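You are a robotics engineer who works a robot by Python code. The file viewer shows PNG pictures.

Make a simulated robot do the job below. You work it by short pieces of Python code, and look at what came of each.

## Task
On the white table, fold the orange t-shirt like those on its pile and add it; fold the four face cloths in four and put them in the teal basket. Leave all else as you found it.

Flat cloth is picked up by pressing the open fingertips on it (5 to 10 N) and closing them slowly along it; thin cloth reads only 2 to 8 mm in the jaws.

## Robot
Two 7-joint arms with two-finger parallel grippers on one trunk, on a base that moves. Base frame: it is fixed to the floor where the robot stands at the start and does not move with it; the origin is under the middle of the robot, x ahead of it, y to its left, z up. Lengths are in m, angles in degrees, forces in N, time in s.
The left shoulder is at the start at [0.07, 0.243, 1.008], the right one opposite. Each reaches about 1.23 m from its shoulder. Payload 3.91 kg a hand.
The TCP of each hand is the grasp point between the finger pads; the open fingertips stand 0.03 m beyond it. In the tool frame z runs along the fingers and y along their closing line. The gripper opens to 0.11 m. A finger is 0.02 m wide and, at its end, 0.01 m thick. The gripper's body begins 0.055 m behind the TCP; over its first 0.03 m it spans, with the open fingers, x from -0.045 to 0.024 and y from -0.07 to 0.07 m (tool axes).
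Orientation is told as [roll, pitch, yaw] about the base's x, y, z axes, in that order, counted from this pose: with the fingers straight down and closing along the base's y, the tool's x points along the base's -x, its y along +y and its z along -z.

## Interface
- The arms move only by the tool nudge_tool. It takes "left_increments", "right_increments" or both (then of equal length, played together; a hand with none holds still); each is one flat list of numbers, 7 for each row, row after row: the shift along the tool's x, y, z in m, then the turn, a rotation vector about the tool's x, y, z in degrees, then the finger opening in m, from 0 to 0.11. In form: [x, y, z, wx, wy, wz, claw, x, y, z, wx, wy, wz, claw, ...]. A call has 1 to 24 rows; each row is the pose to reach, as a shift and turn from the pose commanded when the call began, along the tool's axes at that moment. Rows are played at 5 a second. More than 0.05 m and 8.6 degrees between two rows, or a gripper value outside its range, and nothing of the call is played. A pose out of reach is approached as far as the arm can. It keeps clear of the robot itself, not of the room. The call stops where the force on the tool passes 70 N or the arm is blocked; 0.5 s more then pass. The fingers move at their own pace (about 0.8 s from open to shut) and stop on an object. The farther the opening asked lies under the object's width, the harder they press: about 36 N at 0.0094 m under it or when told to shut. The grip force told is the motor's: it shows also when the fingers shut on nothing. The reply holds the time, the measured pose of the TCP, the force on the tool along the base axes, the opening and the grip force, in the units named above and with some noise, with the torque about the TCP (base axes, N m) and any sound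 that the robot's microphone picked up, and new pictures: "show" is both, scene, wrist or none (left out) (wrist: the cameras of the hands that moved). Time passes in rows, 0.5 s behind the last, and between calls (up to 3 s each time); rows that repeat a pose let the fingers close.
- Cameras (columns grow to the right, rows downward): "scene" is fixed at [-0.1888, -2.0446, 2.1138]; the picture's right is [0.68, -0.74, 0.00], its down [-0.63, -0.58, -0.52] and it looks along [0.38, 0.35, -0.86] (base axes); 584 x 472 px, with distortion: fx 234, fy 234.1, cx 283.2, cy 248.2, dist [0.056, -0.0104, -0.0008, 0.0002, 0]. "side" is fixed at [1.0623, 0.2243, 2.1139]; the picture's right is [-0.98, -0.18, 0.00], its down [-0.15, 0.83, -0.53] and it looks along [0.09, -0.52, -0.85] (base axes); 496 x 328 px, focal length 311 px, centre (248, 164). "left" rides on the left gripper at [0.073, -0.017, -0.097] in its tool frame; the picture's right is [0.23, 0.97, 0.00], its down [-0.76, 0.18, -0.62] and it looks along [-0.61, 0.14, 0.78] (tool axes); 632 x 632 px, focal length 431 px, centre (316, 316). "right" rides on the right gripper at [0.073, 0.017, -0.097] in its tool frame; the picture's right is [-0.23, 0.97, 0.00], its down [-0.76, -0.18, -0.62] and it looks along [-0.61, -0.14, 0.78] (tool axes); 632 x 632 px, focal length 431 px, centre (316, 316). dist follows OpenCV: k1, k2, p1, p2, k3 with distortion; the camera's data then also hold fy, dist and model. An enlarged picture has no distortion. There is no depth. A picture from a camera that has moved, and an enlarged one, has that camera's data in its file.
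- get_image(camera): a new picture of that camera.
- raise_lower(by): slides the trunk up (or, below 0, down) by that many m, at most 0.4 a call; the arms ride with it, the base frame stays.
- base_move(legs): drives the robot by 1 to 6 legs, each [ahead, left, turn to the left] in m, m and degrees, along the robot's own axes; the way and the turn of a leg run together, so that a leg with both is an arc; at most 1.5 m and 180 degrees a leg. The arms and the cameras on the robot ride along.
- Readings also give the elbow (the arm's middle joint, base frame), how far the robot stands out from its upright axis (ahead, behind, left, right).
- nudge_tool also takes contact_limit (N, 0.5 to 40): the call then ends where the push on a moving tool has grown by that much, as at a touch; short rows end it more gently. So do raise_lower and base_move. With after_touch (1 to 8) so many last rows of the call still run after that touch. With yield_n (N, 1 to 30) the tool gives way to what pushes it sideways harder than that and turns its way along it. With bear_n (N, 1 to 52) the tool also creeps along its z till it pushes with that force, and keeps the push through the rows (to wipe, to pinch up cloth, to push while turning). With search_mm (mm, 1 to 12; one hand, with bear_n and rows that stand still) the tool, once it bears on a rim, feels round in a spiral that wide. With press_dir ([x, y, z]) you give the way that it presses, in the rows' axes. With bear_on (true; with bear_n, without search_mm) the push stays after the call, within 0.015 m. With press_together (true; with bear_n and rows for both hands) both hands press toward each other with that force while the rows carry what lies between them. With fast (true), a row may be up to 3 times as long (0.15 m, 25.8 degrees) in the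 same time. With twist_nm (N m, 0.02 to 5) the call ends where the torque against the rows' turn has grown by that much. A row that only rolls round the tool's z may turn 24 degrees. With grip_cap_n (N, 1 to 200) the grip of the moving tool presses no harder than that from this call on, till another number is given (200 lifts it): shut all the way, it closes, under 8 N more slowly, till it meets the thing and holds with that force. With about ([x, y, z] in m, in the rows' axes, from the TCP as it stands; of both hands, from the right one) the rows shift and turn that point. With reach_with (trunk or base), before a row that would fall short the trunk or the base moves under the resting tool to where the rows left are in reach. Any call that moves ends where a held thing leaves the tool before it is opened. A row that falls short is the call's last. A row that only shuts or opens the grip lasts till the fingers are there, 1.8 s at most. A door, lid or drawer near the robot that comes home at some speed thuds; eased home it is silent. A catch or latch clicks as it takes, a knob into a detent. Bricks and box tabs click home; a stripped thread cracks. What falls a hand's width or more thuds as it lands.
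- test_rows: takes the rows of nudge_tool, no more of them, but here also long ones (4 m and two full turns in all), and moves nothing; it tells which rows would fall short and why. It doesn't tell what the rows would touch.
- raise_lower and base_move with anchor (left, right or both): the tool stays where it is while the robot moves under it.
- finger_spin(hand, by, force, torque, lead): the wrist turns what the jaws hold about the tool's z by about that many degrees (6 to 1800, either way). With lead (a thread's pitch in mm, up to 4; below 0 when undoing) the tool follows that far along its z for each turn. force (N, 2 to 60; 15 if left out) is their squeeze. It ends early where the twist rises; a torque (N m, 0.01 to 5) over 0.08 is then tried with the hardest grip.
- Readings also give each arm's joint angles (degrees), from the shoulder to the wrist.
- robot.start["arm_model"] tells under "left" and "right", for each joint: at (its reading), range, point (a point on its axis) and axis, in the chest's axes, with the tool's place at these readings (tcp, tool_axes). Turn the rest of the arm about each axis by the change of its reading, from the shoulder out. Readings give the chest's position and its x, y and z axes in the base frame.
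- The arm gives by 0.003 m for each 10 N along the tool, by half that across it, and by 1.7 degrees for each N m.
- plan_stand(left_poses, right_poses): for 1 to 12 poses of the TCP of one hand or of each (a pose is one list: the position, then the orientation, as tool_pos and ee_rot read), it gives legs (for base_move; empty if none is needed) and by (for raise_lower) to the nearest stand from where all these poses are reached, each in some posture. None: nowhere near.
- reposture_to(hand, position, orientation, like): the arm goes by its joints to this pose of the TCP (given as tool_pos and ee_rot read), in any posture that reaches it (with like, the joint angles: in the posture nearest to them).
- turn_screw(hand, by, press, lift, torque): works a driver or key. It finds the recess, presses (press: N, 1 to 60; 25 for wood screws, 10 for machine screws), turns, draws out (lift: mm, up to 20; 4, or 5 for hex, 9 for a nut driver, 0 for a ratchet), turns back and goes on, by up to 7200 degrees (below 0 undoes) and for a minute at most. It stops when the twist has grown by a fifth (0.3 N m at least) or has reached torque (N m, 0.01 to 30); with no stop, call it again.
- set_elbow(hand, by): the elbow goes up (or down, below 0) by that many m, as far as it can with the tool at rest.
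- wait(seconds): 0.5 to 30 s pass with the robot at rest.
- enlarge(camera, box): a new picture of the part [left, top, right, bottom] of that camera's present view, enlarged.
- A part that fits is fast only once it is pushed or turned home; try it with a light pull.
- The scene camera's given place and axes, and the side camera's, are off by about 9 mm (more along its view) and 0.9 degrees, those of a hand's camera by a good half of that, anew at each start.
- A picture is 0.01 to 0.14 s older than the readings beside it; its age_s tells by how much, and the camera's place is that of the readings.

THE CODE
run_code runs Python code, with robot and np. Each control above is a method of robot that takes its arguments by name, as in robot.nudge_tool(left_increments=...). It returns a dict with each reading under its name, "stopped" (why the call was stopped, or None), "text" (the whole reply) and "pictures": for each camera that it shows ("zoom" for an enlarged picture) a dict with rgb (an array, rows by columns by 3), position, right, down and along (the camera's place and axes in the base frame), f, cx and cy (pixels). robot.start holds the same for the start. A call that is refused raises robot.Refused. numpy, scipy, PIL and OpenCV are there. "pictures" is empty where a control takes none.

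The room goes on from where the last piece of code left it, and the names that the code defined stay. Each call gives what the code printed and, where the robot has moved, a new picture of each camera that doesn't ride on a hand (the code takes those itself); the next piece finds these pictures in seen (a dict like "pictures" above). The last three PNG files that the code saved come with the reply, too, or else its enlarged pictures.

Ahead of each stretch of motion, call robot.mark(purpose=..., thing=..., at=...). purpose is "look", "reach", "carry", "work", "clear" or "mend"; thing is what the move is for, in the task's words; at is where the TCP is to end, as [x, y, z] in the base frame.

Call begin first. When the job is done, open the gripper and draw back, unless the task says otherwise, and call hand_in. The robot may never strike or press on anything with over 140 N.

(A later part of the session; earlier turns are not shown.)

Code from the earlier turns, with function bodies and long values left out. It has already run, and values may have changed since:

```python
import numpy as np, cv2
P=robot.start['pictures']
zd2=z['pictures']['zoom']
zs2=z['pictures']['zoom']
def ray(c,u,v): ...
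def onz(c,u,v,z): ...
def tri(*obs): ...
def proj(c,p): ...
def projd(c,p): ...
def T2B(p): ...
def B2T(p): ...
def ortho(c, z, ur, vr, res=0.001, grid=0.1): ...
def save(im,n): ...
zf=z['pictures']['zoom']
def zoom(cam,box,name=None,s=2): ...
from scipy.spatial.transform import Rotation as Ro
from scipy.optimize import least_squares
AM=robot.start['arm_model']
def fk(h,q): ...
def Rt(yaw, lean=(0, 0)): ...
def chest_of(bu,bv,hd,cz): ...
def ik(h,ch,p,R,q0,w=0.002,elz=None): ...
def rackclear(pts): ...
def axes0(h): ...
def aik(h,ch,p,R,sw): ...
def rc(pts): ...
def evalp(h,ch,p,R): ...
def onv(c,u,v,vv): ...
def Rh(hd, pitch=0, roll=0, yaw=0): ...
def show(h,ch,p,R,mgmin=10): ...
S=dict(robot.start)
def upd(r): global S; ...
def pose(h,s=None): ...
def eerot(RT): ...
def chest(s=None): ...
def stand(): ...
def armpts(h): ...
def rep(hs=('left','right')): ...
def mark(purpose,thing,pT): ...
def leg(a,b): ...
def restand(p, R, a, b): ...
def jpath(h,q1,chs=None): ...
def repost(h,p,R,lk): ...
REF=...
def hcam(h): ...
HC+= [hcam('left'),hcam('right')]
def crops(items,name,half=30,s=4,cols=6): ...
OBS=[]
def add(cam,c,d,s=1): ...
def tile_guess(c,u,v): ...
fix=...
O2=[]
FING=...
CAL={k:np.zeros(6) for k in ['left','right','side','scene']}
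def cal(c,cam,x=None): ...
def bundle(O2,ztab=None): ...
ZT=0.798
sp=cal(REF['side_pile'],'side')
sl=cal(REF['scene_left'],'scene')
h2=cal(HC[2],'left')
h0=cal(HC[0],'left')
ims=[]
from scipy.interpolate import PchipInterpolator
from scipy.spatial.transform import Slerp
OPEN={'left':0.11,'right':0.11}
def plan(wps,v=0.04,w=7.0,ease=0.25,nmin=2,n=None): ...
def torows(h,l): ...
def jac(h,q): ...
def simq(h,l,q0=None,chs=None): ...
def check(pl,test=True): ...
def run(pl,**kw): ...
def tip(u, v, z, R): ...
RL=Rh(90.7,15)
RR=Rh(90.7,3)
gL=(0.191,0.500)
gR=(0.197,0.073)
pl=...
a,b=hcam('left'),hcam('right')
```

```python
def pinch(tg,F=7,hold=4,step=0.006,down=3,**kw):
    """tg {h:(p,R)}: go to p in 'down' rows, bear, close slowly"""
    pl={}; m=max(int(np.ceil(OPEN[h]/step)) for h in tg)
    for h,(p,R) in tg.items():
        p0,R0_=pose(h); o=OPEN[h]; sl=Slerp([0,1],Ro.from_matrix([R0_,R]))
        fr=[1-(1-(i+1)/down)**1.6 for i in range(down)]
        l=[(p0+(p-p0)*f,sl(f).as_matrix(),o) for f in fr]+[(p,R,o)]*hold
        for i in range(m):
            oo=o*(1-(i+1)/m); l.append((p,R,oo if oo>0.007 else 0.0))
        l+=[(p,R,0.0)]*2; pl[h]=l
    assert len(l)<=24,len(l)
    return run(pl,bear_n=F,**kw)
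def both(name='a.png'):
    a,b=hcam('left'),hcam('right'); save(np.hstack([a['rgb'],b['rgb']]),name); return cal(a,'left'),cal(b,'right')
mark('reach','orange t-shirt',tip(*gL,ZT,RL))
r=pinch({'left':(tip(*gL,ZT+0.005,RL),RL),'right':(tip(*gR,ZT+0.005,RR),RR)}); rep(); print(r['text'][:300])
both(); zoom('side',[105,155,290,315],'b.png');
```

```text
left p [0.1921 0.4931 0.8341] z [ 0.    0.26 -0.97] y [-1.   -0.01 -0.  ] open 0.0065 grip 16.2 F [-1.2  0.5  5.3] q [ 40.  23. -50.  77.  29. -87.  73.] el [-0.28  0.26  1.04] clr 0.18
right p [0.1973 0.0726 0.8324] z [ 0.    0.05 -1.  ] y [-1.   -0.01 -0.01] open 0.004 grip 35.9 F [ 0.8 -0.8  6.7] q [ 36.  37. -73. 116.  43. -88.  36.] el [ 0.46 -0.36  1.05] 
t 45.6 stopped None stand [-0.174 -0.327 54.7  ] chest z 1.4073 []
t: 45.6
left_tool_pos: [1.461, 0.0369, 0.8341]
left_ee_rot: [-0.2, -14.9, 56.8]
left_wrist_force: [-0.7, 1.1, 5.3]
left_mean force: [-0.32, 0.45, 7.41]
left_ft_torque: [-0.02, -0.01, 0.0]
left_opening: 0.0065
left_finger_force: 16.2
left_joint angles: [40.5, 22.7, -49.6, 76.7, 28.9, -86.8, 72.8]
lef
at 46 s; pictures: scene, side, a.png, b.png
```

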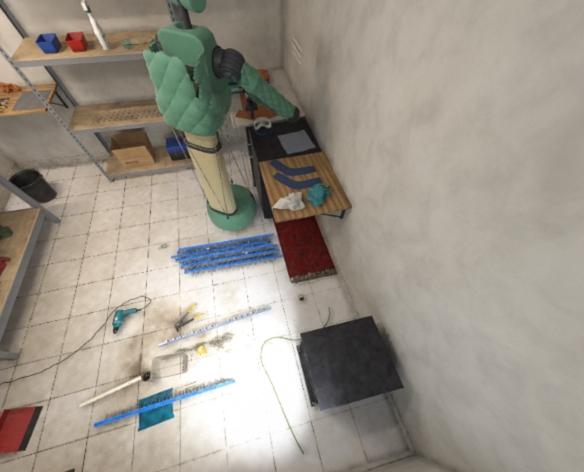

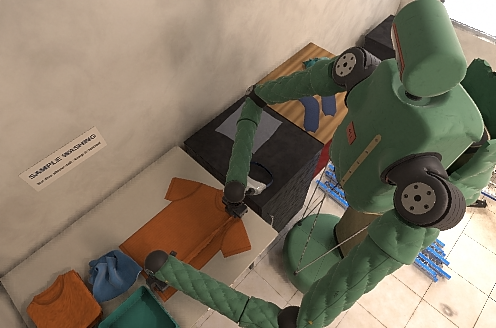

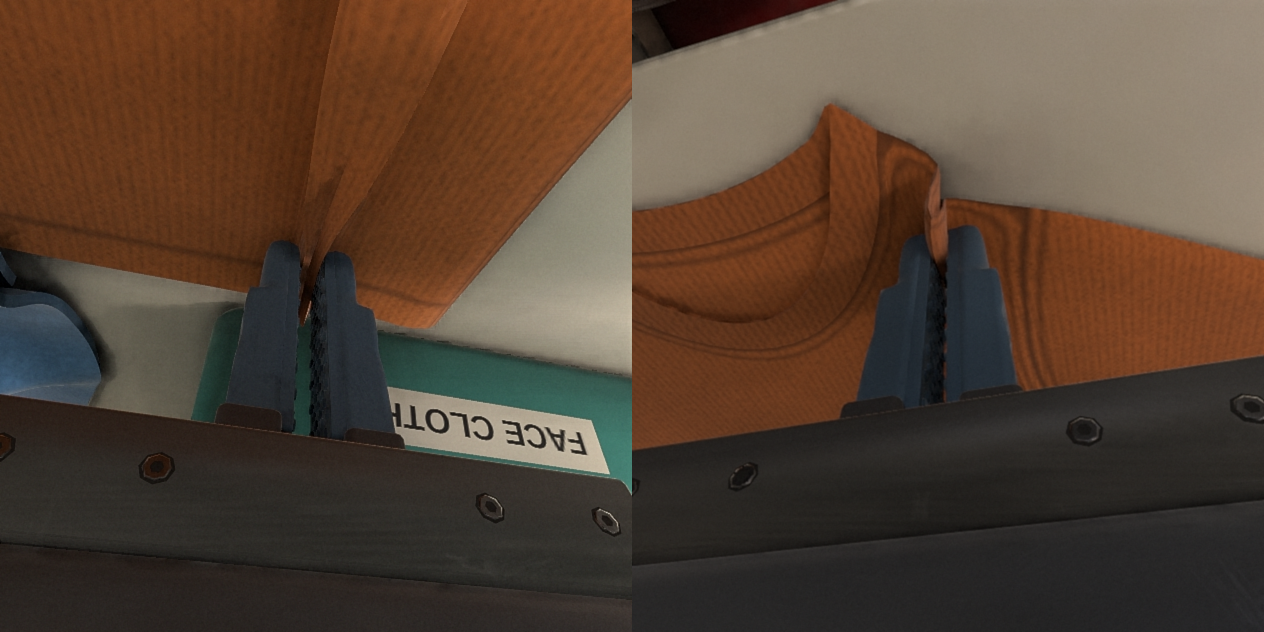

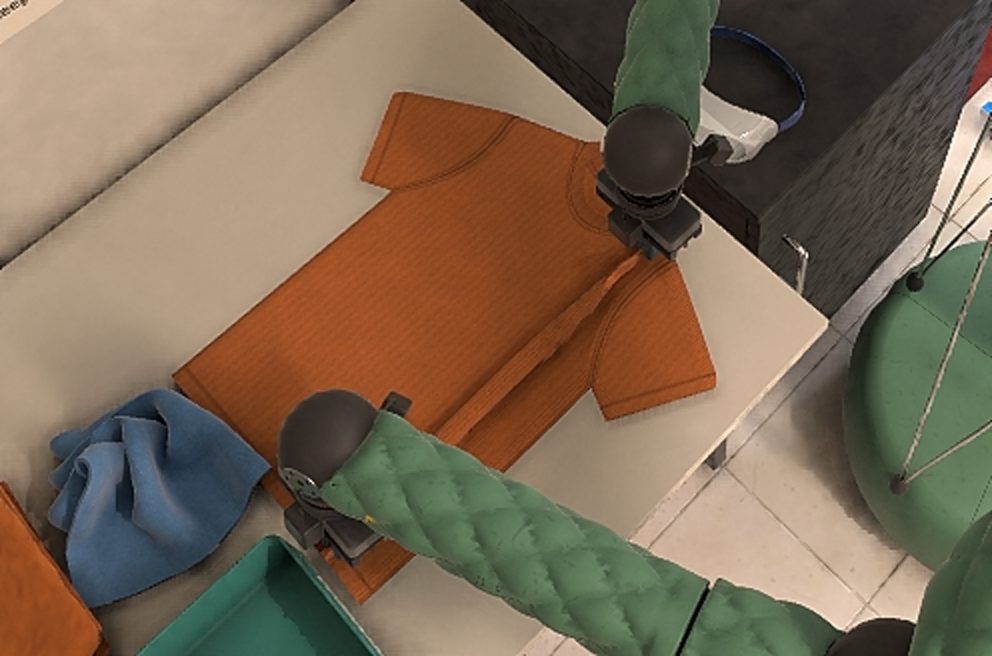

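```python
def gp(h,d=0.02):
    p,R=pose(h); return p+R[:,2]*d
def at(g,R,d=0.02): return np.array(g,float)-R[:,2]*d
g0={h:gp(h) for h in ['left','right']}; print(g0)
def both_wp(ds,RLs,RRs,g=None,o=0.0):
    g=g or g0
    return {'left':[(at(g['left']+d,R),R,o) for d,R in zip(ds,RLs)],'right':[(at(g['right']+d,R),R,o) for d,R in zip(ds,RRs)]}
ds=[np.array(x) for x in [(0,-0.012,0.04),(-0.01,-0.02,0.2),(-0.05,-0.025,0.385)]]
pl=plan(both_wp(ds,[Rh(90.7,16),Rh(90.7,24,-10),Rh(90.7,30,-18)],[Rh(90.7,3),Rh(90.7,3),Rh(90.7,3)]),v=0.028)
check(pl)
Q,E,C,er=simq('left',pl['left']); print(C.round(2))
```

```text
{'left': array([0.1922, 0.4983, 0.8148]), 'right': array([0.1973, 0.0735, 0.8124])}
left 18 rows; qend [  49.   34.  -39.  111.   35. -100.   74.] margin [107.  45.  97.  33. 129.  15.  96.] err 0.000 el end [-0.36  0.33  1.13] el zmin 1.04 umax -0.27 clr 0.13
right 18 rows; qend [  56.   30.  -56.  136.   77. -119.   57.] margin [102.  53.  74.   8.  87.  -4. 115.] err 0.000 el end [ 0.5  -0.22  1.16] el zmin 1.05 umax 0.51 
every row is in reach
[0.19 0.19 0.18 0.18 0.18 0.17 0.17 0.16 0.16 0.15 0.15 0.14 0.14 0.14 0.13 0.13 0.13 0.13]
at 46 s; pictures: scene, side
```

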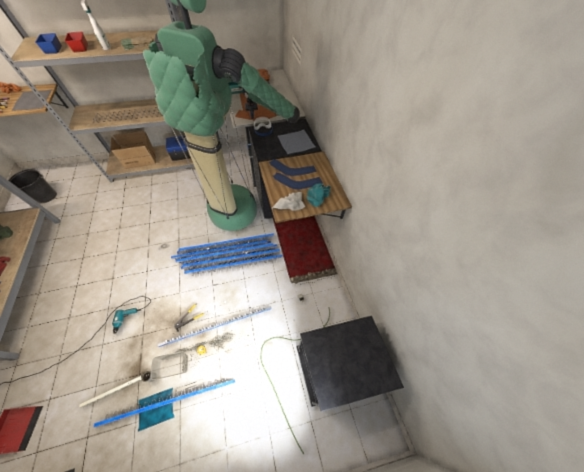

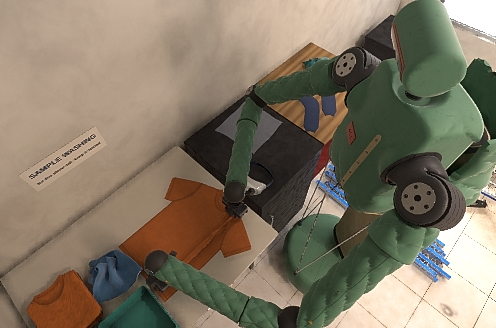

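```python
ds=[np.array(x) for x in [(0,-0.012,0.04),(-0.005,-0.02,0.2),(-0.04,-0.02,0.385)]]
pl=plan(both_wp(ds,[Rh(90.7,16),Rh(90.7,22,-10),Rh(90.7,26,-18)],[Rh(90.7,3),Rh(90.7,3,8),Rh(90.7,3,18)]),v=0.026)
check(pl,False)
mark('work','orange t-shirt',pl['left'][-1][0]); run(pl); rep()
both(); zoom('side',[105,155,290,328],'b.png'); zoom('scene',[215,50,310,135],'c.png');
```

```text
left 19 rows; qend [  49.   33.  -38.  108.   38. -101.   74.] margin [107.  45.  97.  36. 126.  14.  96.] err 0.000 el end [-0.34  0.33  1.13] el zmin 1.04 umax -0.27 clr 0.12
right 19 rows; qend [  53.   36.  -51.  133.   87. -104.   50.] margin [102.  59.  74.  11.  77.  11. 122.] err 0.000 el end [ 0.52 -0.28  1.15] el zmin 1.05 umax 0.52 
left p [0.145  0.469  1.2138] z [ 0.3   0.42 -0.86] y [-0.95  0.12 -0.27] open 0.0062 grip 15.9 F [-0.3 -0.4 -0.4] q [  49.   33.  -38.  110.   38. -101.   75.] el [-0.35  0.34  1.13] clr 0.12
right p [0.1651 0.0496 1.2133] z [-0.31  0.05 -0.95] y [-0.95 -0.03  0.31] open 0.0037 grip 35.4 F [-0.2  1.3  0. ] q [ 59.  40. -57. 135.  89. -98.  52.] el [ 0.55 -0.29  1.2 ] 
t 50.4 stopped None stand [-0.174 -0.327 54.7  ] chest z 1.4078 []
at 51 s; pictures: scene, side, a.png, b.png, c.png
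```

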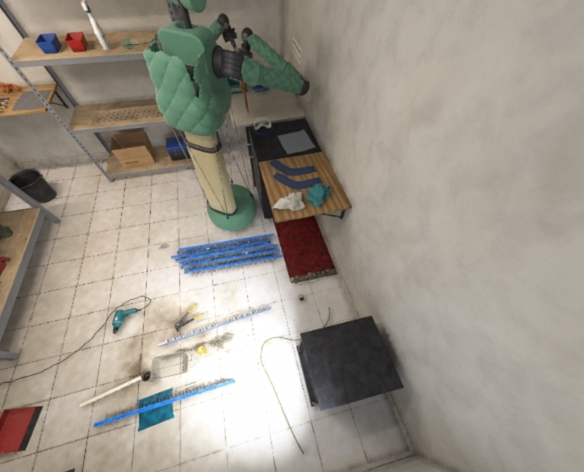

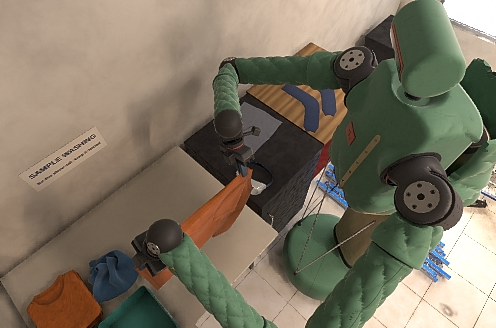

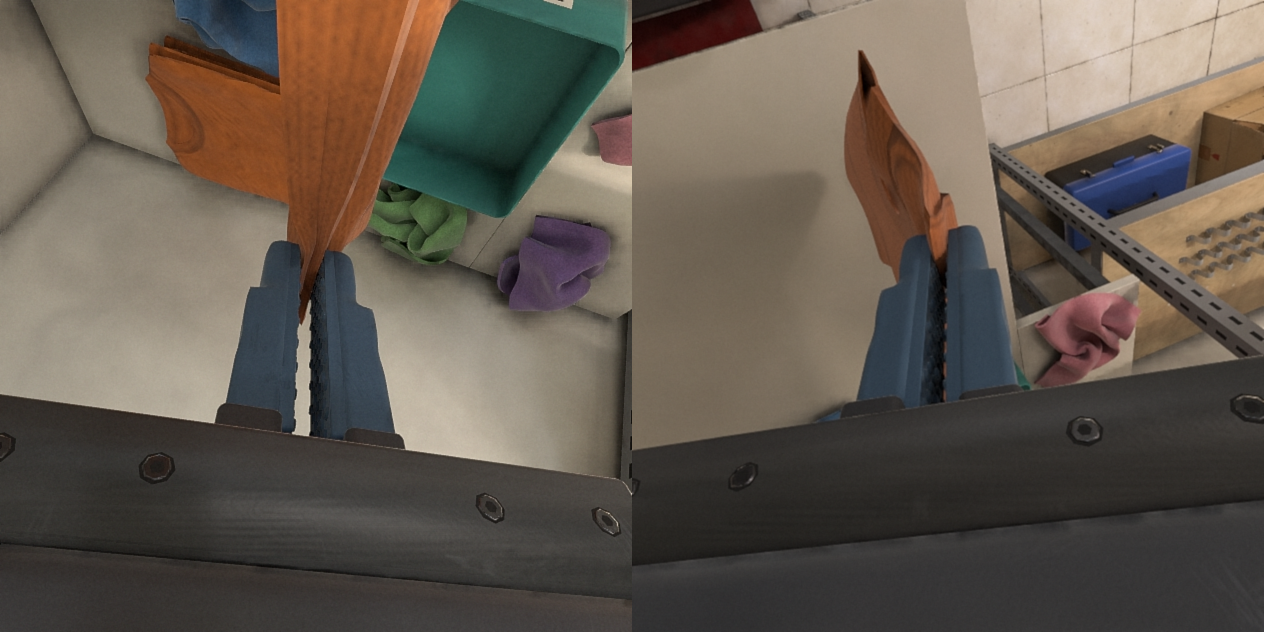

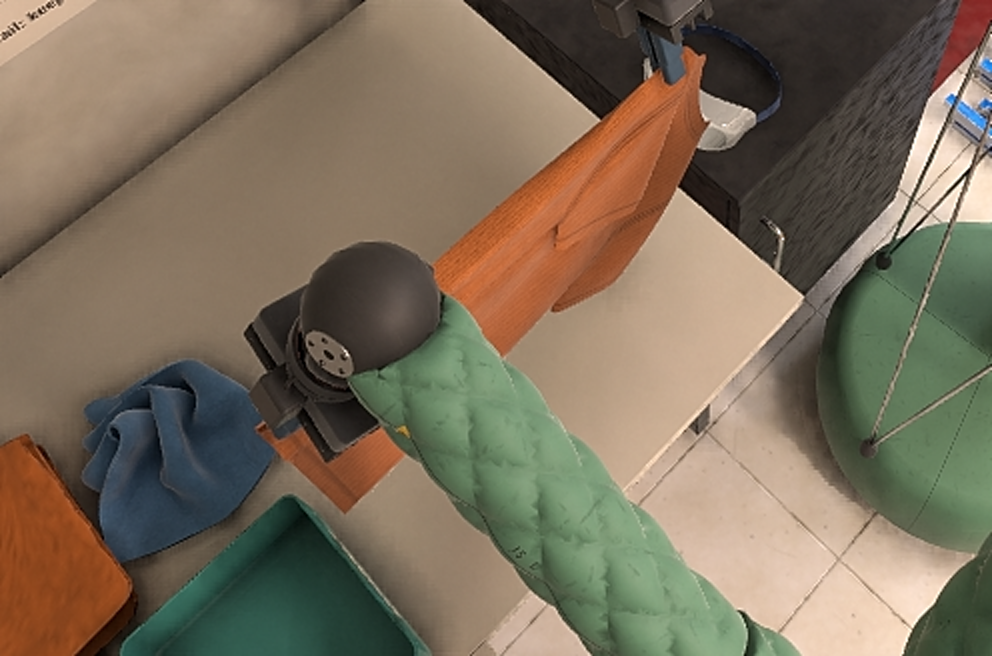

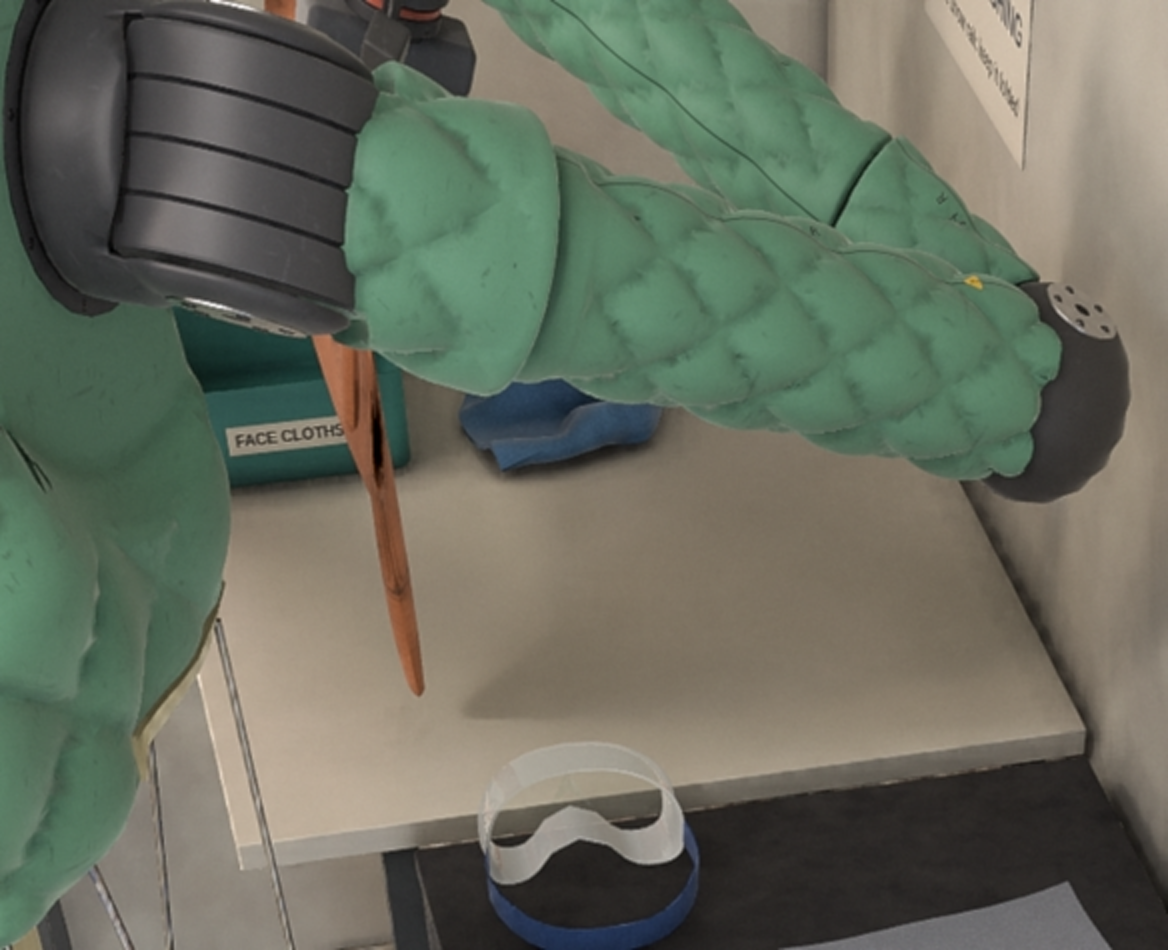

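```python
vL,vR=0.482,0.0565
pts_=[(0.10,1.20),(0.05,1.188),(0.10,1.148),(0.20,1.052),(0.33,0.925),(0.405,0.85),(0.43,0.820)]
RLs=[Rh(90.7,26,-20),Rh(90.7,26,-20),Rh(90.7,25,-17),Rh(90.7,22,-10),Rh(90.7,20,0),Rh(90.7,20,6),Rh(90.7,20,8)]
RRs=[Rh(90.7,3,20),Rh(90.7,3,22),Rh(90.7,3,22),Rh(90.7,3,22),Rh(90.7,3,24),Rh(90.7,3,26),Rh(90.7,3,28)]
wp={'left':[(at((u-0.005,vL,z+0.003),R),R,0) for (u,z),R in zip(pts_,RLs)],'right':[(at((u,vR,z),R),R,0) for (u,z),R in zip(pts_,RRs)]}
pl=plan(wp,v=0.034,ease=0.15); check(pl)
```

```text
left 22 rows; qend [ 59.  -9. -56.  25.  22. -77.  72.] margin [107.  14.  91.  23. 121.  15.  96.] err 0.000 el end [0.03 0.19 1.16] el zmin 1.08 umax 0.03 clr 0.12
right 22 rows; qend [ 38.  50. -62.  93.  87. -76.  -5.] margin [104.  53.  85.   8.  75.  17. 111.] err 0.000 el end [ 0.52 -0.44  1.13] el zmin 1.13 umax 0.54 
every row is in reach
at 51 s; pictures: scene, side
```

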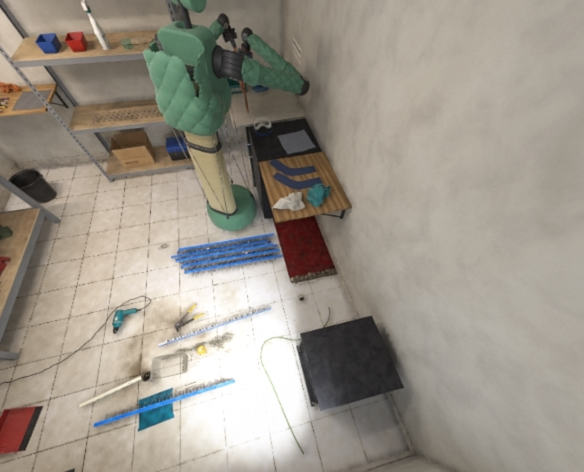

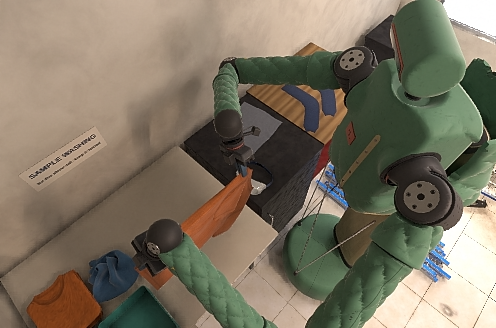

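```python
RLs=[Rh(90.7,26,-20),Rh(90.7,26,-20),Rh(90.7,25,-18),Rh(90.7,24,-13),Rh(90.7,23,-5),Rh(90.7,22,-1),Rh(90.7,22,0)]
RRs=[Rh(90.7,3,20),Rh(90.7,3,22),Rh(90.7,3,22),Rh(90.7,3,22),Rh(90.7,3,22),Rh(90.7,3,22),Rh(90.7,3,22)]
wp={'left':[(at((u-0.005,vL,z+0.003),R),R,0) for (u,z),R in zip(pts_,RLs)],'right':[(at((u,vR,z),R),R,0) for (u,z),R in zip(pts_,RRs)]}
pl=plan(wp,v=0.03,ease=0.15,n=24); check(pl,False)
mark('work','orange t-shirt',pl['left'][-1][0]); run(pl); rep()
both(); zoom('side',[105,155,290,328],'b.png');
```

```text
left 24 rows; qend [ 55.  -3. -55.  39.  20. -75.  74.] margin [107.  20.  92.  27. 121.  14.  96.] err 0.000 el end [-0.02  0.21  1.11] el zmin 1.07 umax -0.02 clr 0.11
right 24 rows; qend [ 39.  50. -63.  96.  81. -75.  -1.] margin [105.  53.  84.   8.  75.  17. 110.] err 0.000 el end [ 0.53 -0.44  1.13] el zmin 1.13 umax 0.54 
left p [0.4283 0.4754 0.8429] z [ 0.    0.38 -0.93] y [-1.   -0.02 -0.01] open 0.0062 grip 15.0 F [-0.6 -0.3  0. ] q [ 54.  -2. -54.  43.  19. -77.  75.] el [-0.03  0.21  1.11] clr 0.34
right p [0.4384 0.0558 0.8386] z [-0.38  0.05 -0.93] y [-0.93 -0.03  0.37] open 0.0037 grip 35.5 F [-0.2  1.   0.4] q [ 38.  51. -62.  98.  80. -75.   0.] el [ 0.53 -0.45  1.13] 
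t 56.4 stopped None stand [-0.174 -0.327 54.7  ] chest z 1.4079 []
at 56 s; pictures: scene, side, a.png, b.png
```

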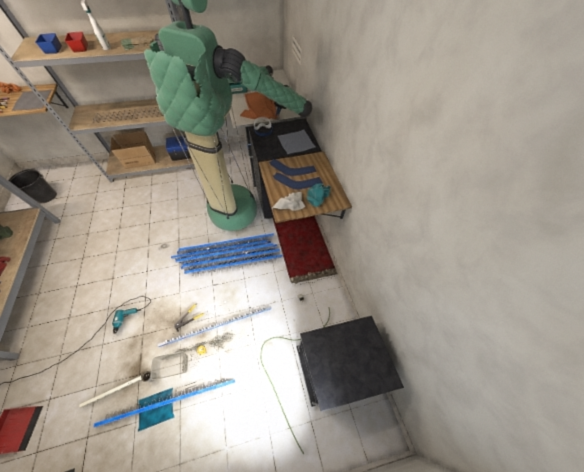

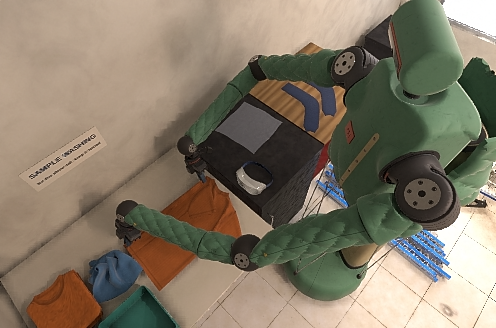

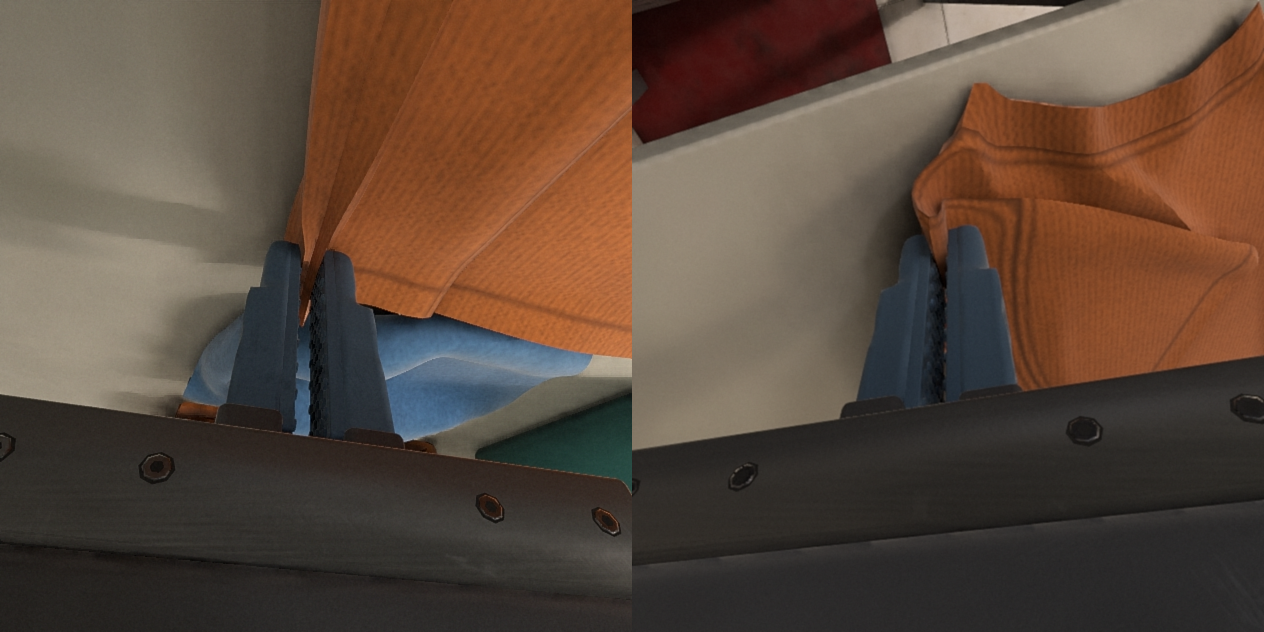

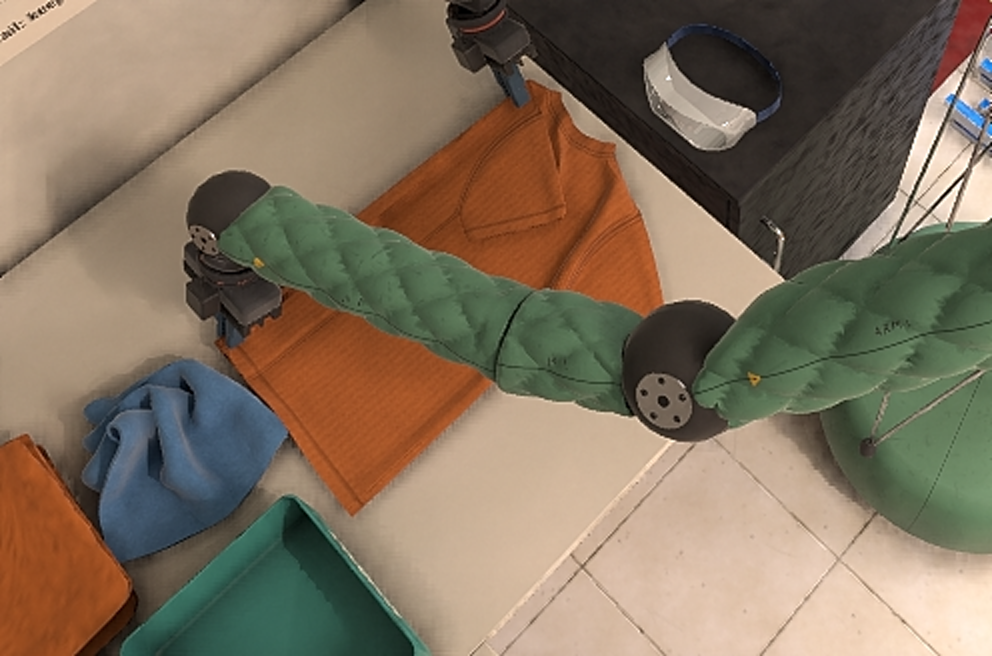

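```python
def top(ur=(0,0.7),vr=(-0.03,0.6),name='a.png',z=ZT+0.005,res=0.0007,grid=0.05):
    cs=np.array([[u,v,z] for u in ur for v in vr]); uv=proj(cal(P['side'],'side'),T2B(cs))
    box=[max(0,uv[:,0].min()),max(0,uv[:,1].min()),min(496,uv[:,0].max()),min(328,uv[:,1].max())]
    # mosaic of 2x2 zooms for more detail
    xm,ym=(box[0]+box[2])/2,(box[1]+box[3])/2; out=None
    for b in [(box[0],box[1],xm+3,ym+3),(xm-3,box[1],box[2],ym+3),(box[0],ym-3,xm+3,box[3]),(xm-3,ym-3,box[2],box[3])]:
        c=cal(zoom('side',[int(round(x)) for x in b]),'side'); im=ortho(c,z,ur,vr,res,0)
        m=ortho(dict(c,rgb=np.full_like(c['rgb'],255)),z,ur,vr,res,0)[...,0]>250; m=cv2.erode(m.astype(np.uint8),np.ones((5,5),np.uint8))>0
        if out is None: out=im
        else: out[m]=im[m]
    raw=out.copy()
    if name: save(gridon(out,ur,vr,res,grid),name)
    return raw
def gridon(im,ur,vr,res,grid):
    im=im.copy(); ov=im.copy()
    for u in np.arange(np.ceil(ur[0]/grid-1e-6)*grid,ur[1],grid):
        r=int(round((ur[1]-u)/res)); cv2.line(ov,(0,r),(im.shape[1],r),(255,255,0),1)
        for k in (im,ov): cv2.putText(k,'%.2f'%u,(2,r-2),0,0.42,(255,255,0),1)
    for v in np.arange(np.ceil(vr[0]/grid-1e-6)*grid,vr[1],grid):
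        r=int(round((vr[1]-v)/res)); cv2.line(ov,(r,0),(r,im.shape[0]),(255,255,0),1)
        for k in (im,ov): cv2.putText(k,'%.2f'%v,(r+2,12),0,0.42,(255,255,0),1)
    return cv2.addWeighted(ov,0.3,im,0.7,0)
top(ur=(0,0.55)); zoom('scene',[225,85,300,130],'b.png');
```

```text
at 56 s; pictures: a.png, b.png
```

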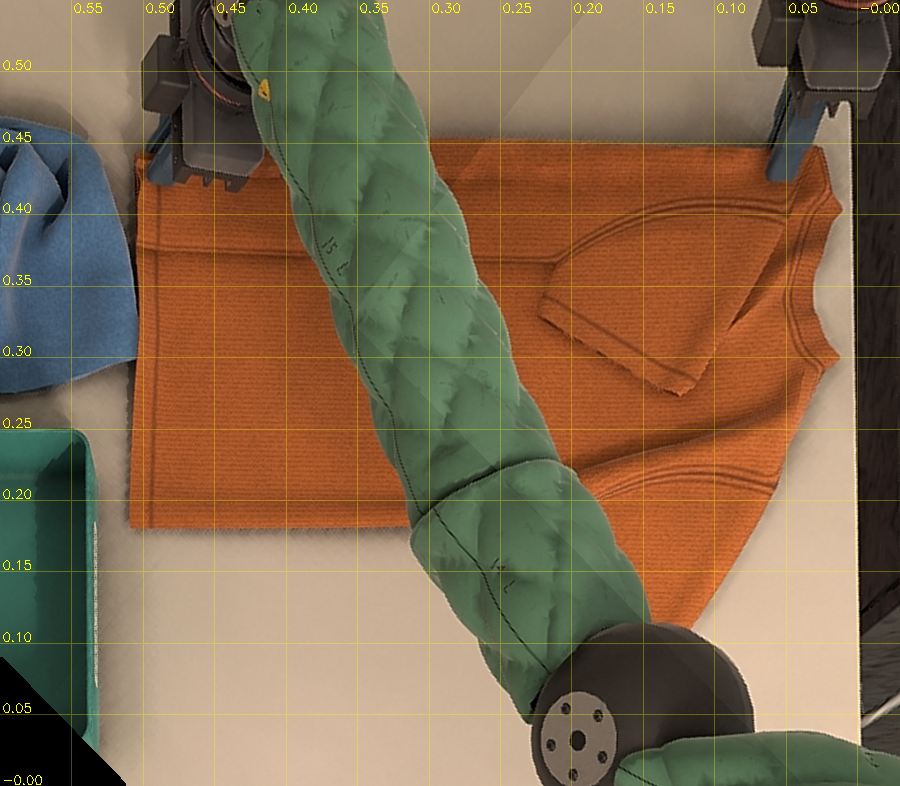

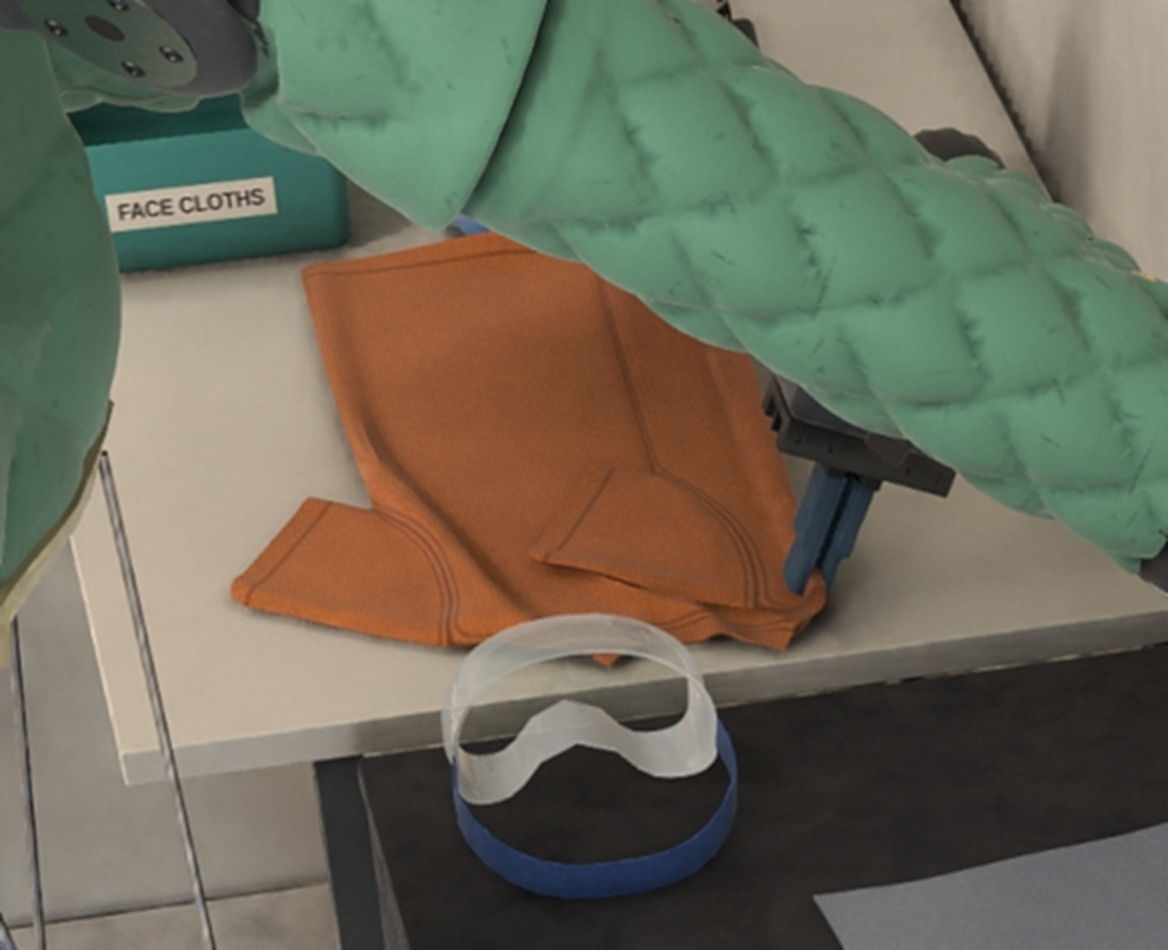

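```python
pL,RLc=pose('left'); pR,RRc=pose('right')
A=np.array
wp={'left':[(pL+A([0.004,-0.004,-0.004]),RLc,0),(pL+A([0.008,-0.004,-0.004]),RLc,0.012),(pL+A([0.016,-0.004,0.0]),RLc,0.026)],
    'right':[(pR+A([0.012,-0.004,0.0]),RRc,0),(pR+A([0.016,-0.004,0.002]),RRc,0.012),(pR+A([0.026,-0.004,0.007]),RRc,0.026)]}
pl={h:[l[0],l[0],l[1],l[2],l[2],l[2]] for h,l in wp.items()}
pl['right'][0]=(pR+A([0.007,-0.002,0]),RRc,0)
mark('clear','orange t-shirt',pl['left'][-1][0]); run(pl)
RL=Rh(90.7,15); RR=Rh(68,3)
pL,_=pose('left'); pR,_=pose('right')
wp={'left':[(pL+A([0.006,-0.004,0.035]),Rh(90.7,22,-4),0.03),(tip(0.31,0.46,ZT+0.085,RL),Rh(90.7,18,-3),0.04),(tip(0.20,0.47,ZT+0.06,RL),RL,0.04)],
    'right':[(pR+A([0.016,0,0.035]),RRc,0.03),(tip(0.28,0.10,ZT+0.10,RL),Rh(80,3,10),0.04),(tip(0.13,0.155,ZT+0.07,RR),RR,0.04)]}
pl=plan(wp,v=0.04); check(pl)
mark('reach','orange t-shirt',pl['right'][-1][0]); run(pl); rep()
a,b=both('b.png'); top(ur=(0,0.55));
save(np.hstack([ortho(a,ZT+0.005,(0.1,0.35),(0.38,0.56),0.0005,0.02),ortho(b,ZT+0.005,(0.03,0.28),(0.05,0.3),0.0005,0.02)]),'c.png')
```

```text
left 14 rows; qend [ 40.  22. -47.  83.  28. -94.  74.] margin [106.  19.  94.  36. 136.  21.  97.] err 0.000 el end [-0.27  0.26  1.03] el zmin 1.03 umax -0.01 clr 0.20
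right 14 rows; qend [ 43.  26. -75. 112.  46. -96.  64.] margin [106.  49.  72.  28.  80.  19. 108.] err 0.000 el end [ 0.44 -0.25  1.05] el zmin 1.05 umax 0.55 
every row is in reach
left p [0.1988 0.4634 0.8881] z [ 0.    0.26 -0.96] y [-1.   -0.01 -0.01] open 0.0381 grip 0.0 F [-0.4  0.2  0. ] q [ 40.  23. -48.  84.  28. -94.  75.] el [-0.28  0.26  1.03] clr 0.19
right p [0.1299 0.1531 0.8956] z [ 0.02  0.05 -1.  ] y [-0.93  0.37  0.  ] open 0.0384 grip 0.0 F [0.3 0.2 0. ] q [ 43.  27. -74. 113.  46. -96.  64.] el [ 0.43 -0.25  1.05] 
t 61.7 stopped None stand [-0.174 -0.327 54.7  ] chest z 1.4074 []
at 62 s; pictures: scene, side, b.png, a.png, c.png
```

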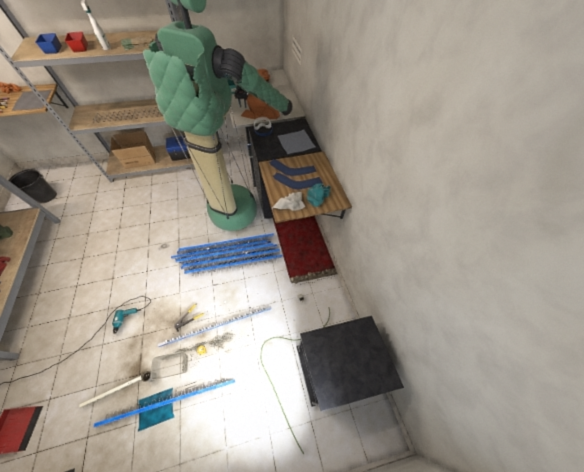

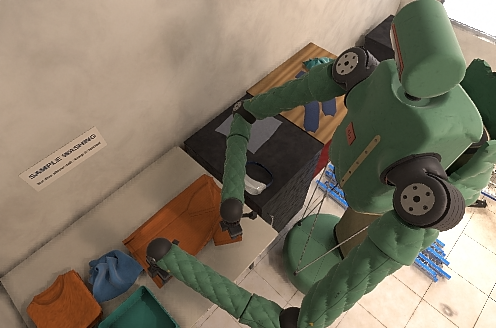

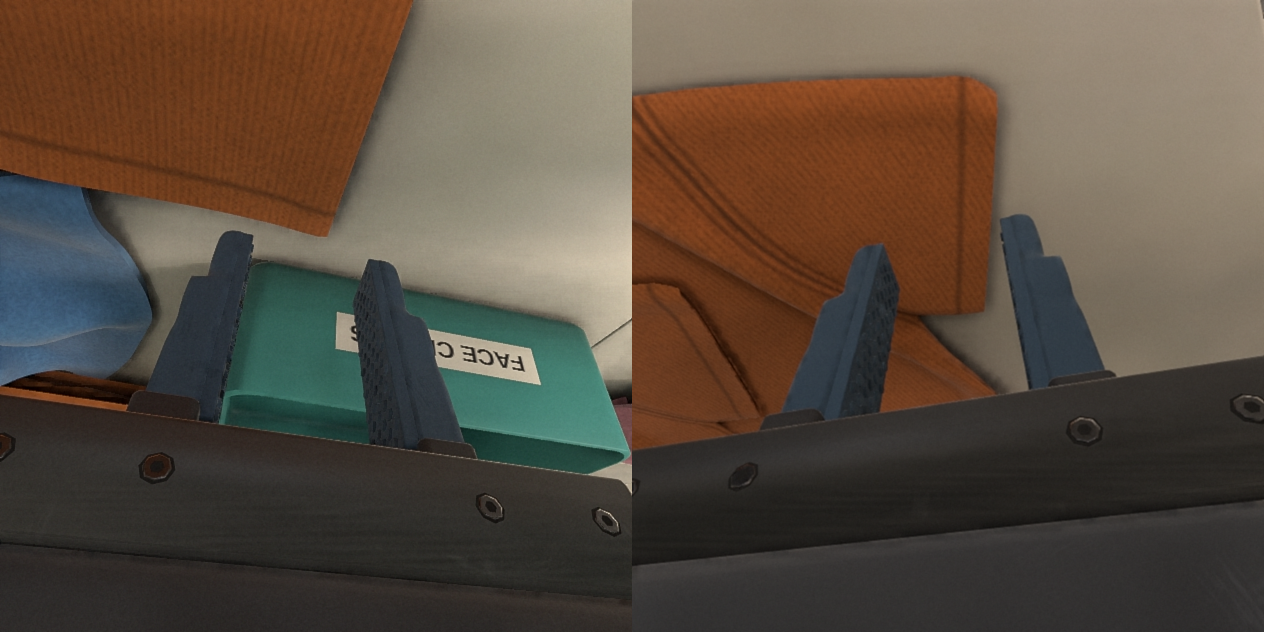

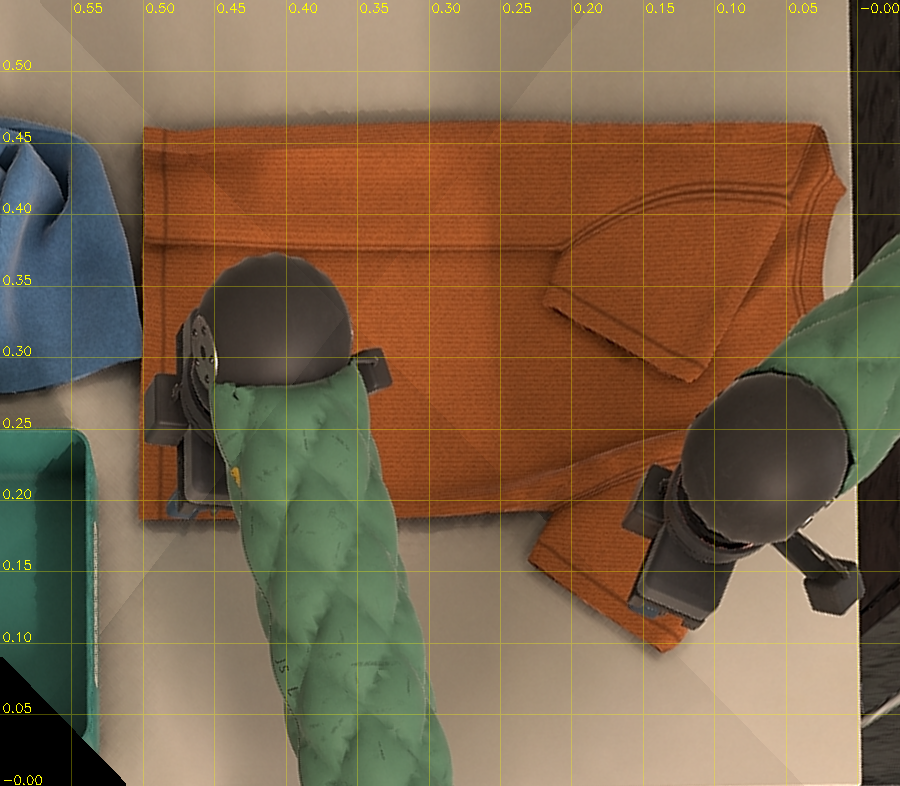

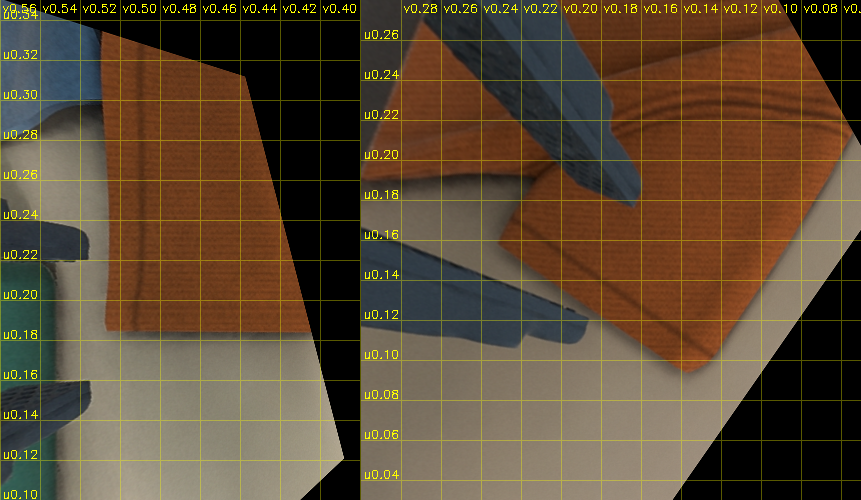

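```python
def pinch(tg,F=7,hold=3,step=0.008,down=2,shift=None,**kw):
    """tg {h:(p,R)}; shift {h:vec}: TCP shift while closing"""
    pl={}; m=max(int(np.ceil(OPEN[h]/step)) for h in tg)
    for h,(p,R) in tg.items():
        p0,R0_=pose(h); o=OPEN[h]; sl=Slerp([0,1],Ro.from_matrix([R0_,R])); sh=np.array((shift or {}).get(h,(0,0,0)),float)
        fr=[1-(1-(i+1)/down)**1.6 for i in range(down)]
        l=[(p0+(p-p0)*f,sl(f).as_matrix(),o) for f in fr]+[(p,R,o)]*hold
        for i in range(m):
            oo=o*(1-(i+1)/m); l.append((p+sh*(i+1)/m,R,oo if oo>0.007 else 0.0))
        l+=[(p+sh,R,0.0)]; pl[h]=l
    assert len(l)<=24,len(l)
    return run(pl,bear_n=F,**kw)
RL=Rh(90,13); RR=Rh(56,2)
gL=(0.2105,0.488); gR=(0.144,0.165)
pl=plan({'left':[(tip(*gL,ZT+0.012,RL),RL,0.032)],'right':[(tip(*gR,ZT+0.012,RR),RR,0.034)]},v=0.025)
mark('reach','orange t-shirt',pl['right'][-1][0]); run(pl)
t0=S['t']
r=pinch({'left':(tip(*gL,ZT+0.004,RL),RL),'right':(tip(*gR,ZT+0.004,RR),RR)},shift={'left':(0.012,0,0),'right':(0.002,0,0)}); rep(); print(S['t']-t0)
both('b.png'); top(ur=(0,0.55));
```

```text
left p [0.2224 0.4822 0.8337] z [ 0.    0.22 -0.98] y [-1. -0. -0.] open 0.0034 grip 35.6 F [-2.1 -0.3  8.4] q [ 41.  19. -48.  74.  29. -88.  71.] el [-0.25  0.25  1.03] clr 0.20
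right p [0.1453 0.1651 0.8326] z [ 0.02  0.04 -1.  ] y [-0.83  0.56  0.  ] open 0.0031 grip 36.3 F [0.1 1.4 7.7] q [ 39.  26. -73. 106.  42. -93.  70.] el [ 0.41 -0.26  1.02] 
t 66.0 stopped None stand [-0.174 -0.327 54.7  ] chest z 1.4076 []
2.799999999999997
at 66 s; pictures: scene, side, b.png, a.png
```

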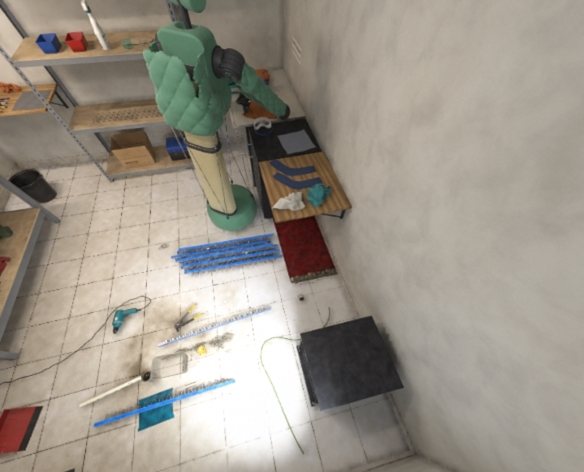

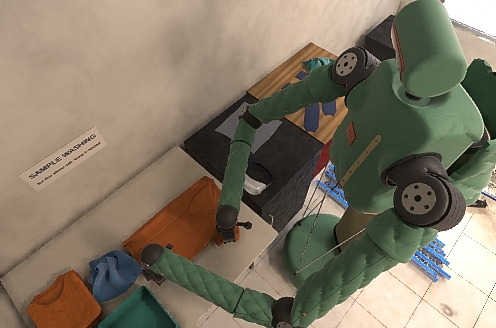

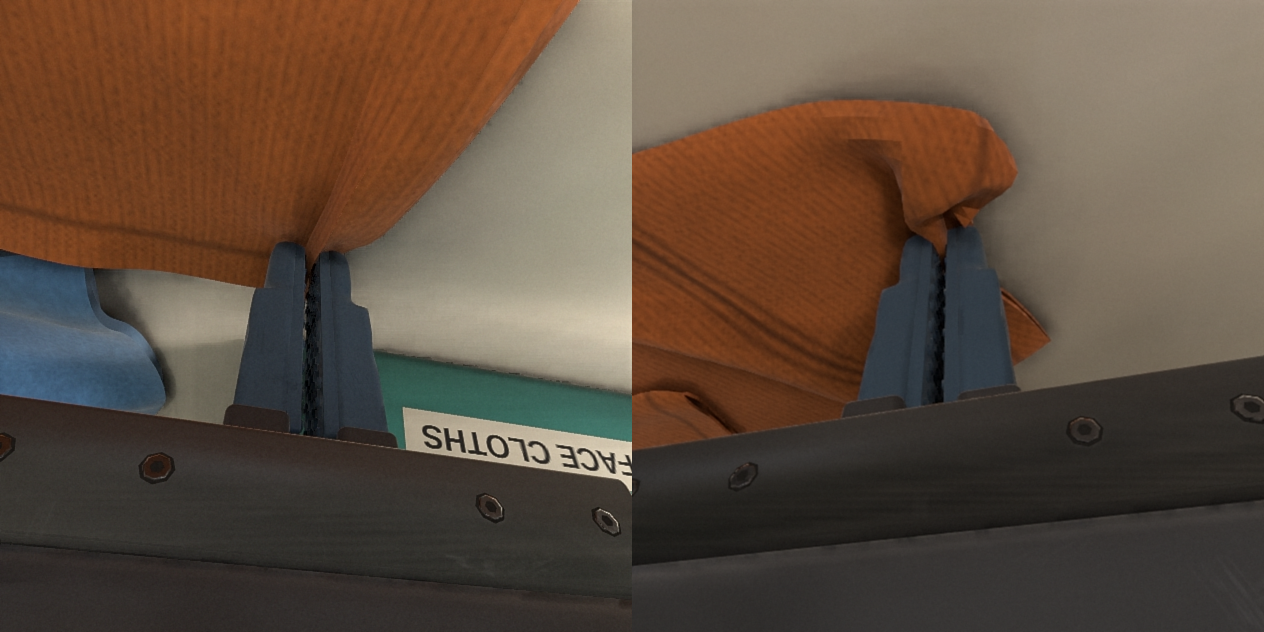

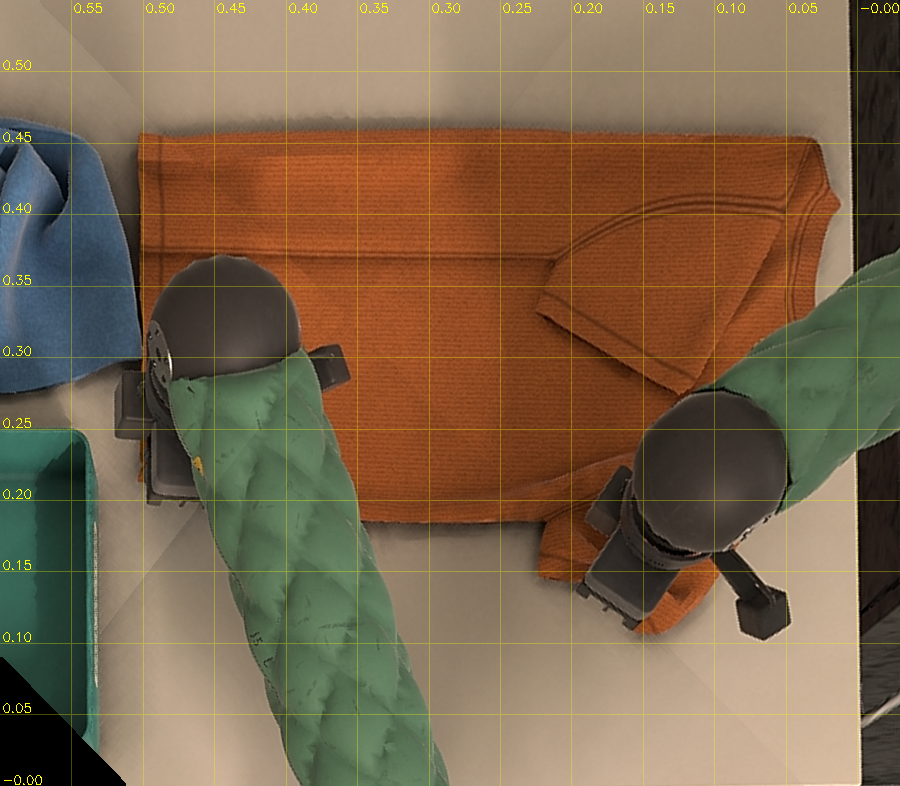

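```python
def tp(h): 
    p,R=pose(h); return p+R[:,2]*0.029
print(tp('left'),tp('right'))
def rollv(R,a): return Ro.from_euler('y',a,degrees=True).as_matrix()@R   # a>0: body leans to +u
uf=0.253; wl=[];wr=[]
for th in (25,60,90,120,150,170):
    f=th/170; c,s=np.cos(np.radians(th)),np.sin(np.radians(th))
    R=rollv(Rh(90,13+4*f),14*f); rl=0.031+0.004*f
    wl.append((at((uf-rl*c,0.488,ZT+0.005+0.04*s+0.010*f),R,0.029),R,0))
    R=rollv(Rh(56+62*f,2),28*f); rr=0.108+0.008*f
    wr.append((at((uf-rr*c,0.165,ZT+0.005+0.108*s+0.004*f),R,0.029),R,0))
pl=plan({'left':wl,'right':wr},v=0.025,w=6); check(pl)
mark('work','orange t-shirt',pl['right'][-1][0]); run(pl); rep()
both('b.png'); top(ur=(0.1,0.55)); zoom('scene',[235,85,300,125],'c.png');
```

```text
[0.2225 0.4886 0.8054] [0.1459 0.1662 0.8036]
left 17 rows; qend [ 50.   9. -56.  56.  23. -94.  70.] margin [108.  32.  91.  54. 135.  19. 101.] err 0.000 el end [-0.13  0.25  1.08] el zmin 1.03 umax -0.13 clr 0.20
right 17 rows; qend [ 43.  39. -63.  87.  85. -79. -26.] margin [105.  49.  75.  34.  79.  23. 104.] err 0.000 el end [ 0.5  -0.34  1.1 ] el zmin 1.03 umax 0.51 
every row is in reach
left p [0.2952 0.4786 0.8435] z [-0.24  0.29 -0.93] y [-0.97 -0.    0.25] open 0.0031 grip 36.3 F [-0.4 -0.   0.5] q [ 49.   9. -55.  59.  22. -96.  70.] el [-0.13  0.25  1.07] clr 0.25
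right p [0.3816 0.1627 0.8481] z [-0.48  0.03 -0.87] y [-0.78 -0.46  0.42] open 0.0031 grip 36.0 F [-0.4  0.7  0.6] q [ 42.  39. -62.  89.  83. -79. -24.] el [ 0.5  -0.34  1.09] 
t 70.5 stopped None stand [-0.174 -0.327 54.7  ] chest z 1.4079 []
at 71 s; pictures: scene, side, b.png, a.png, c.png
```

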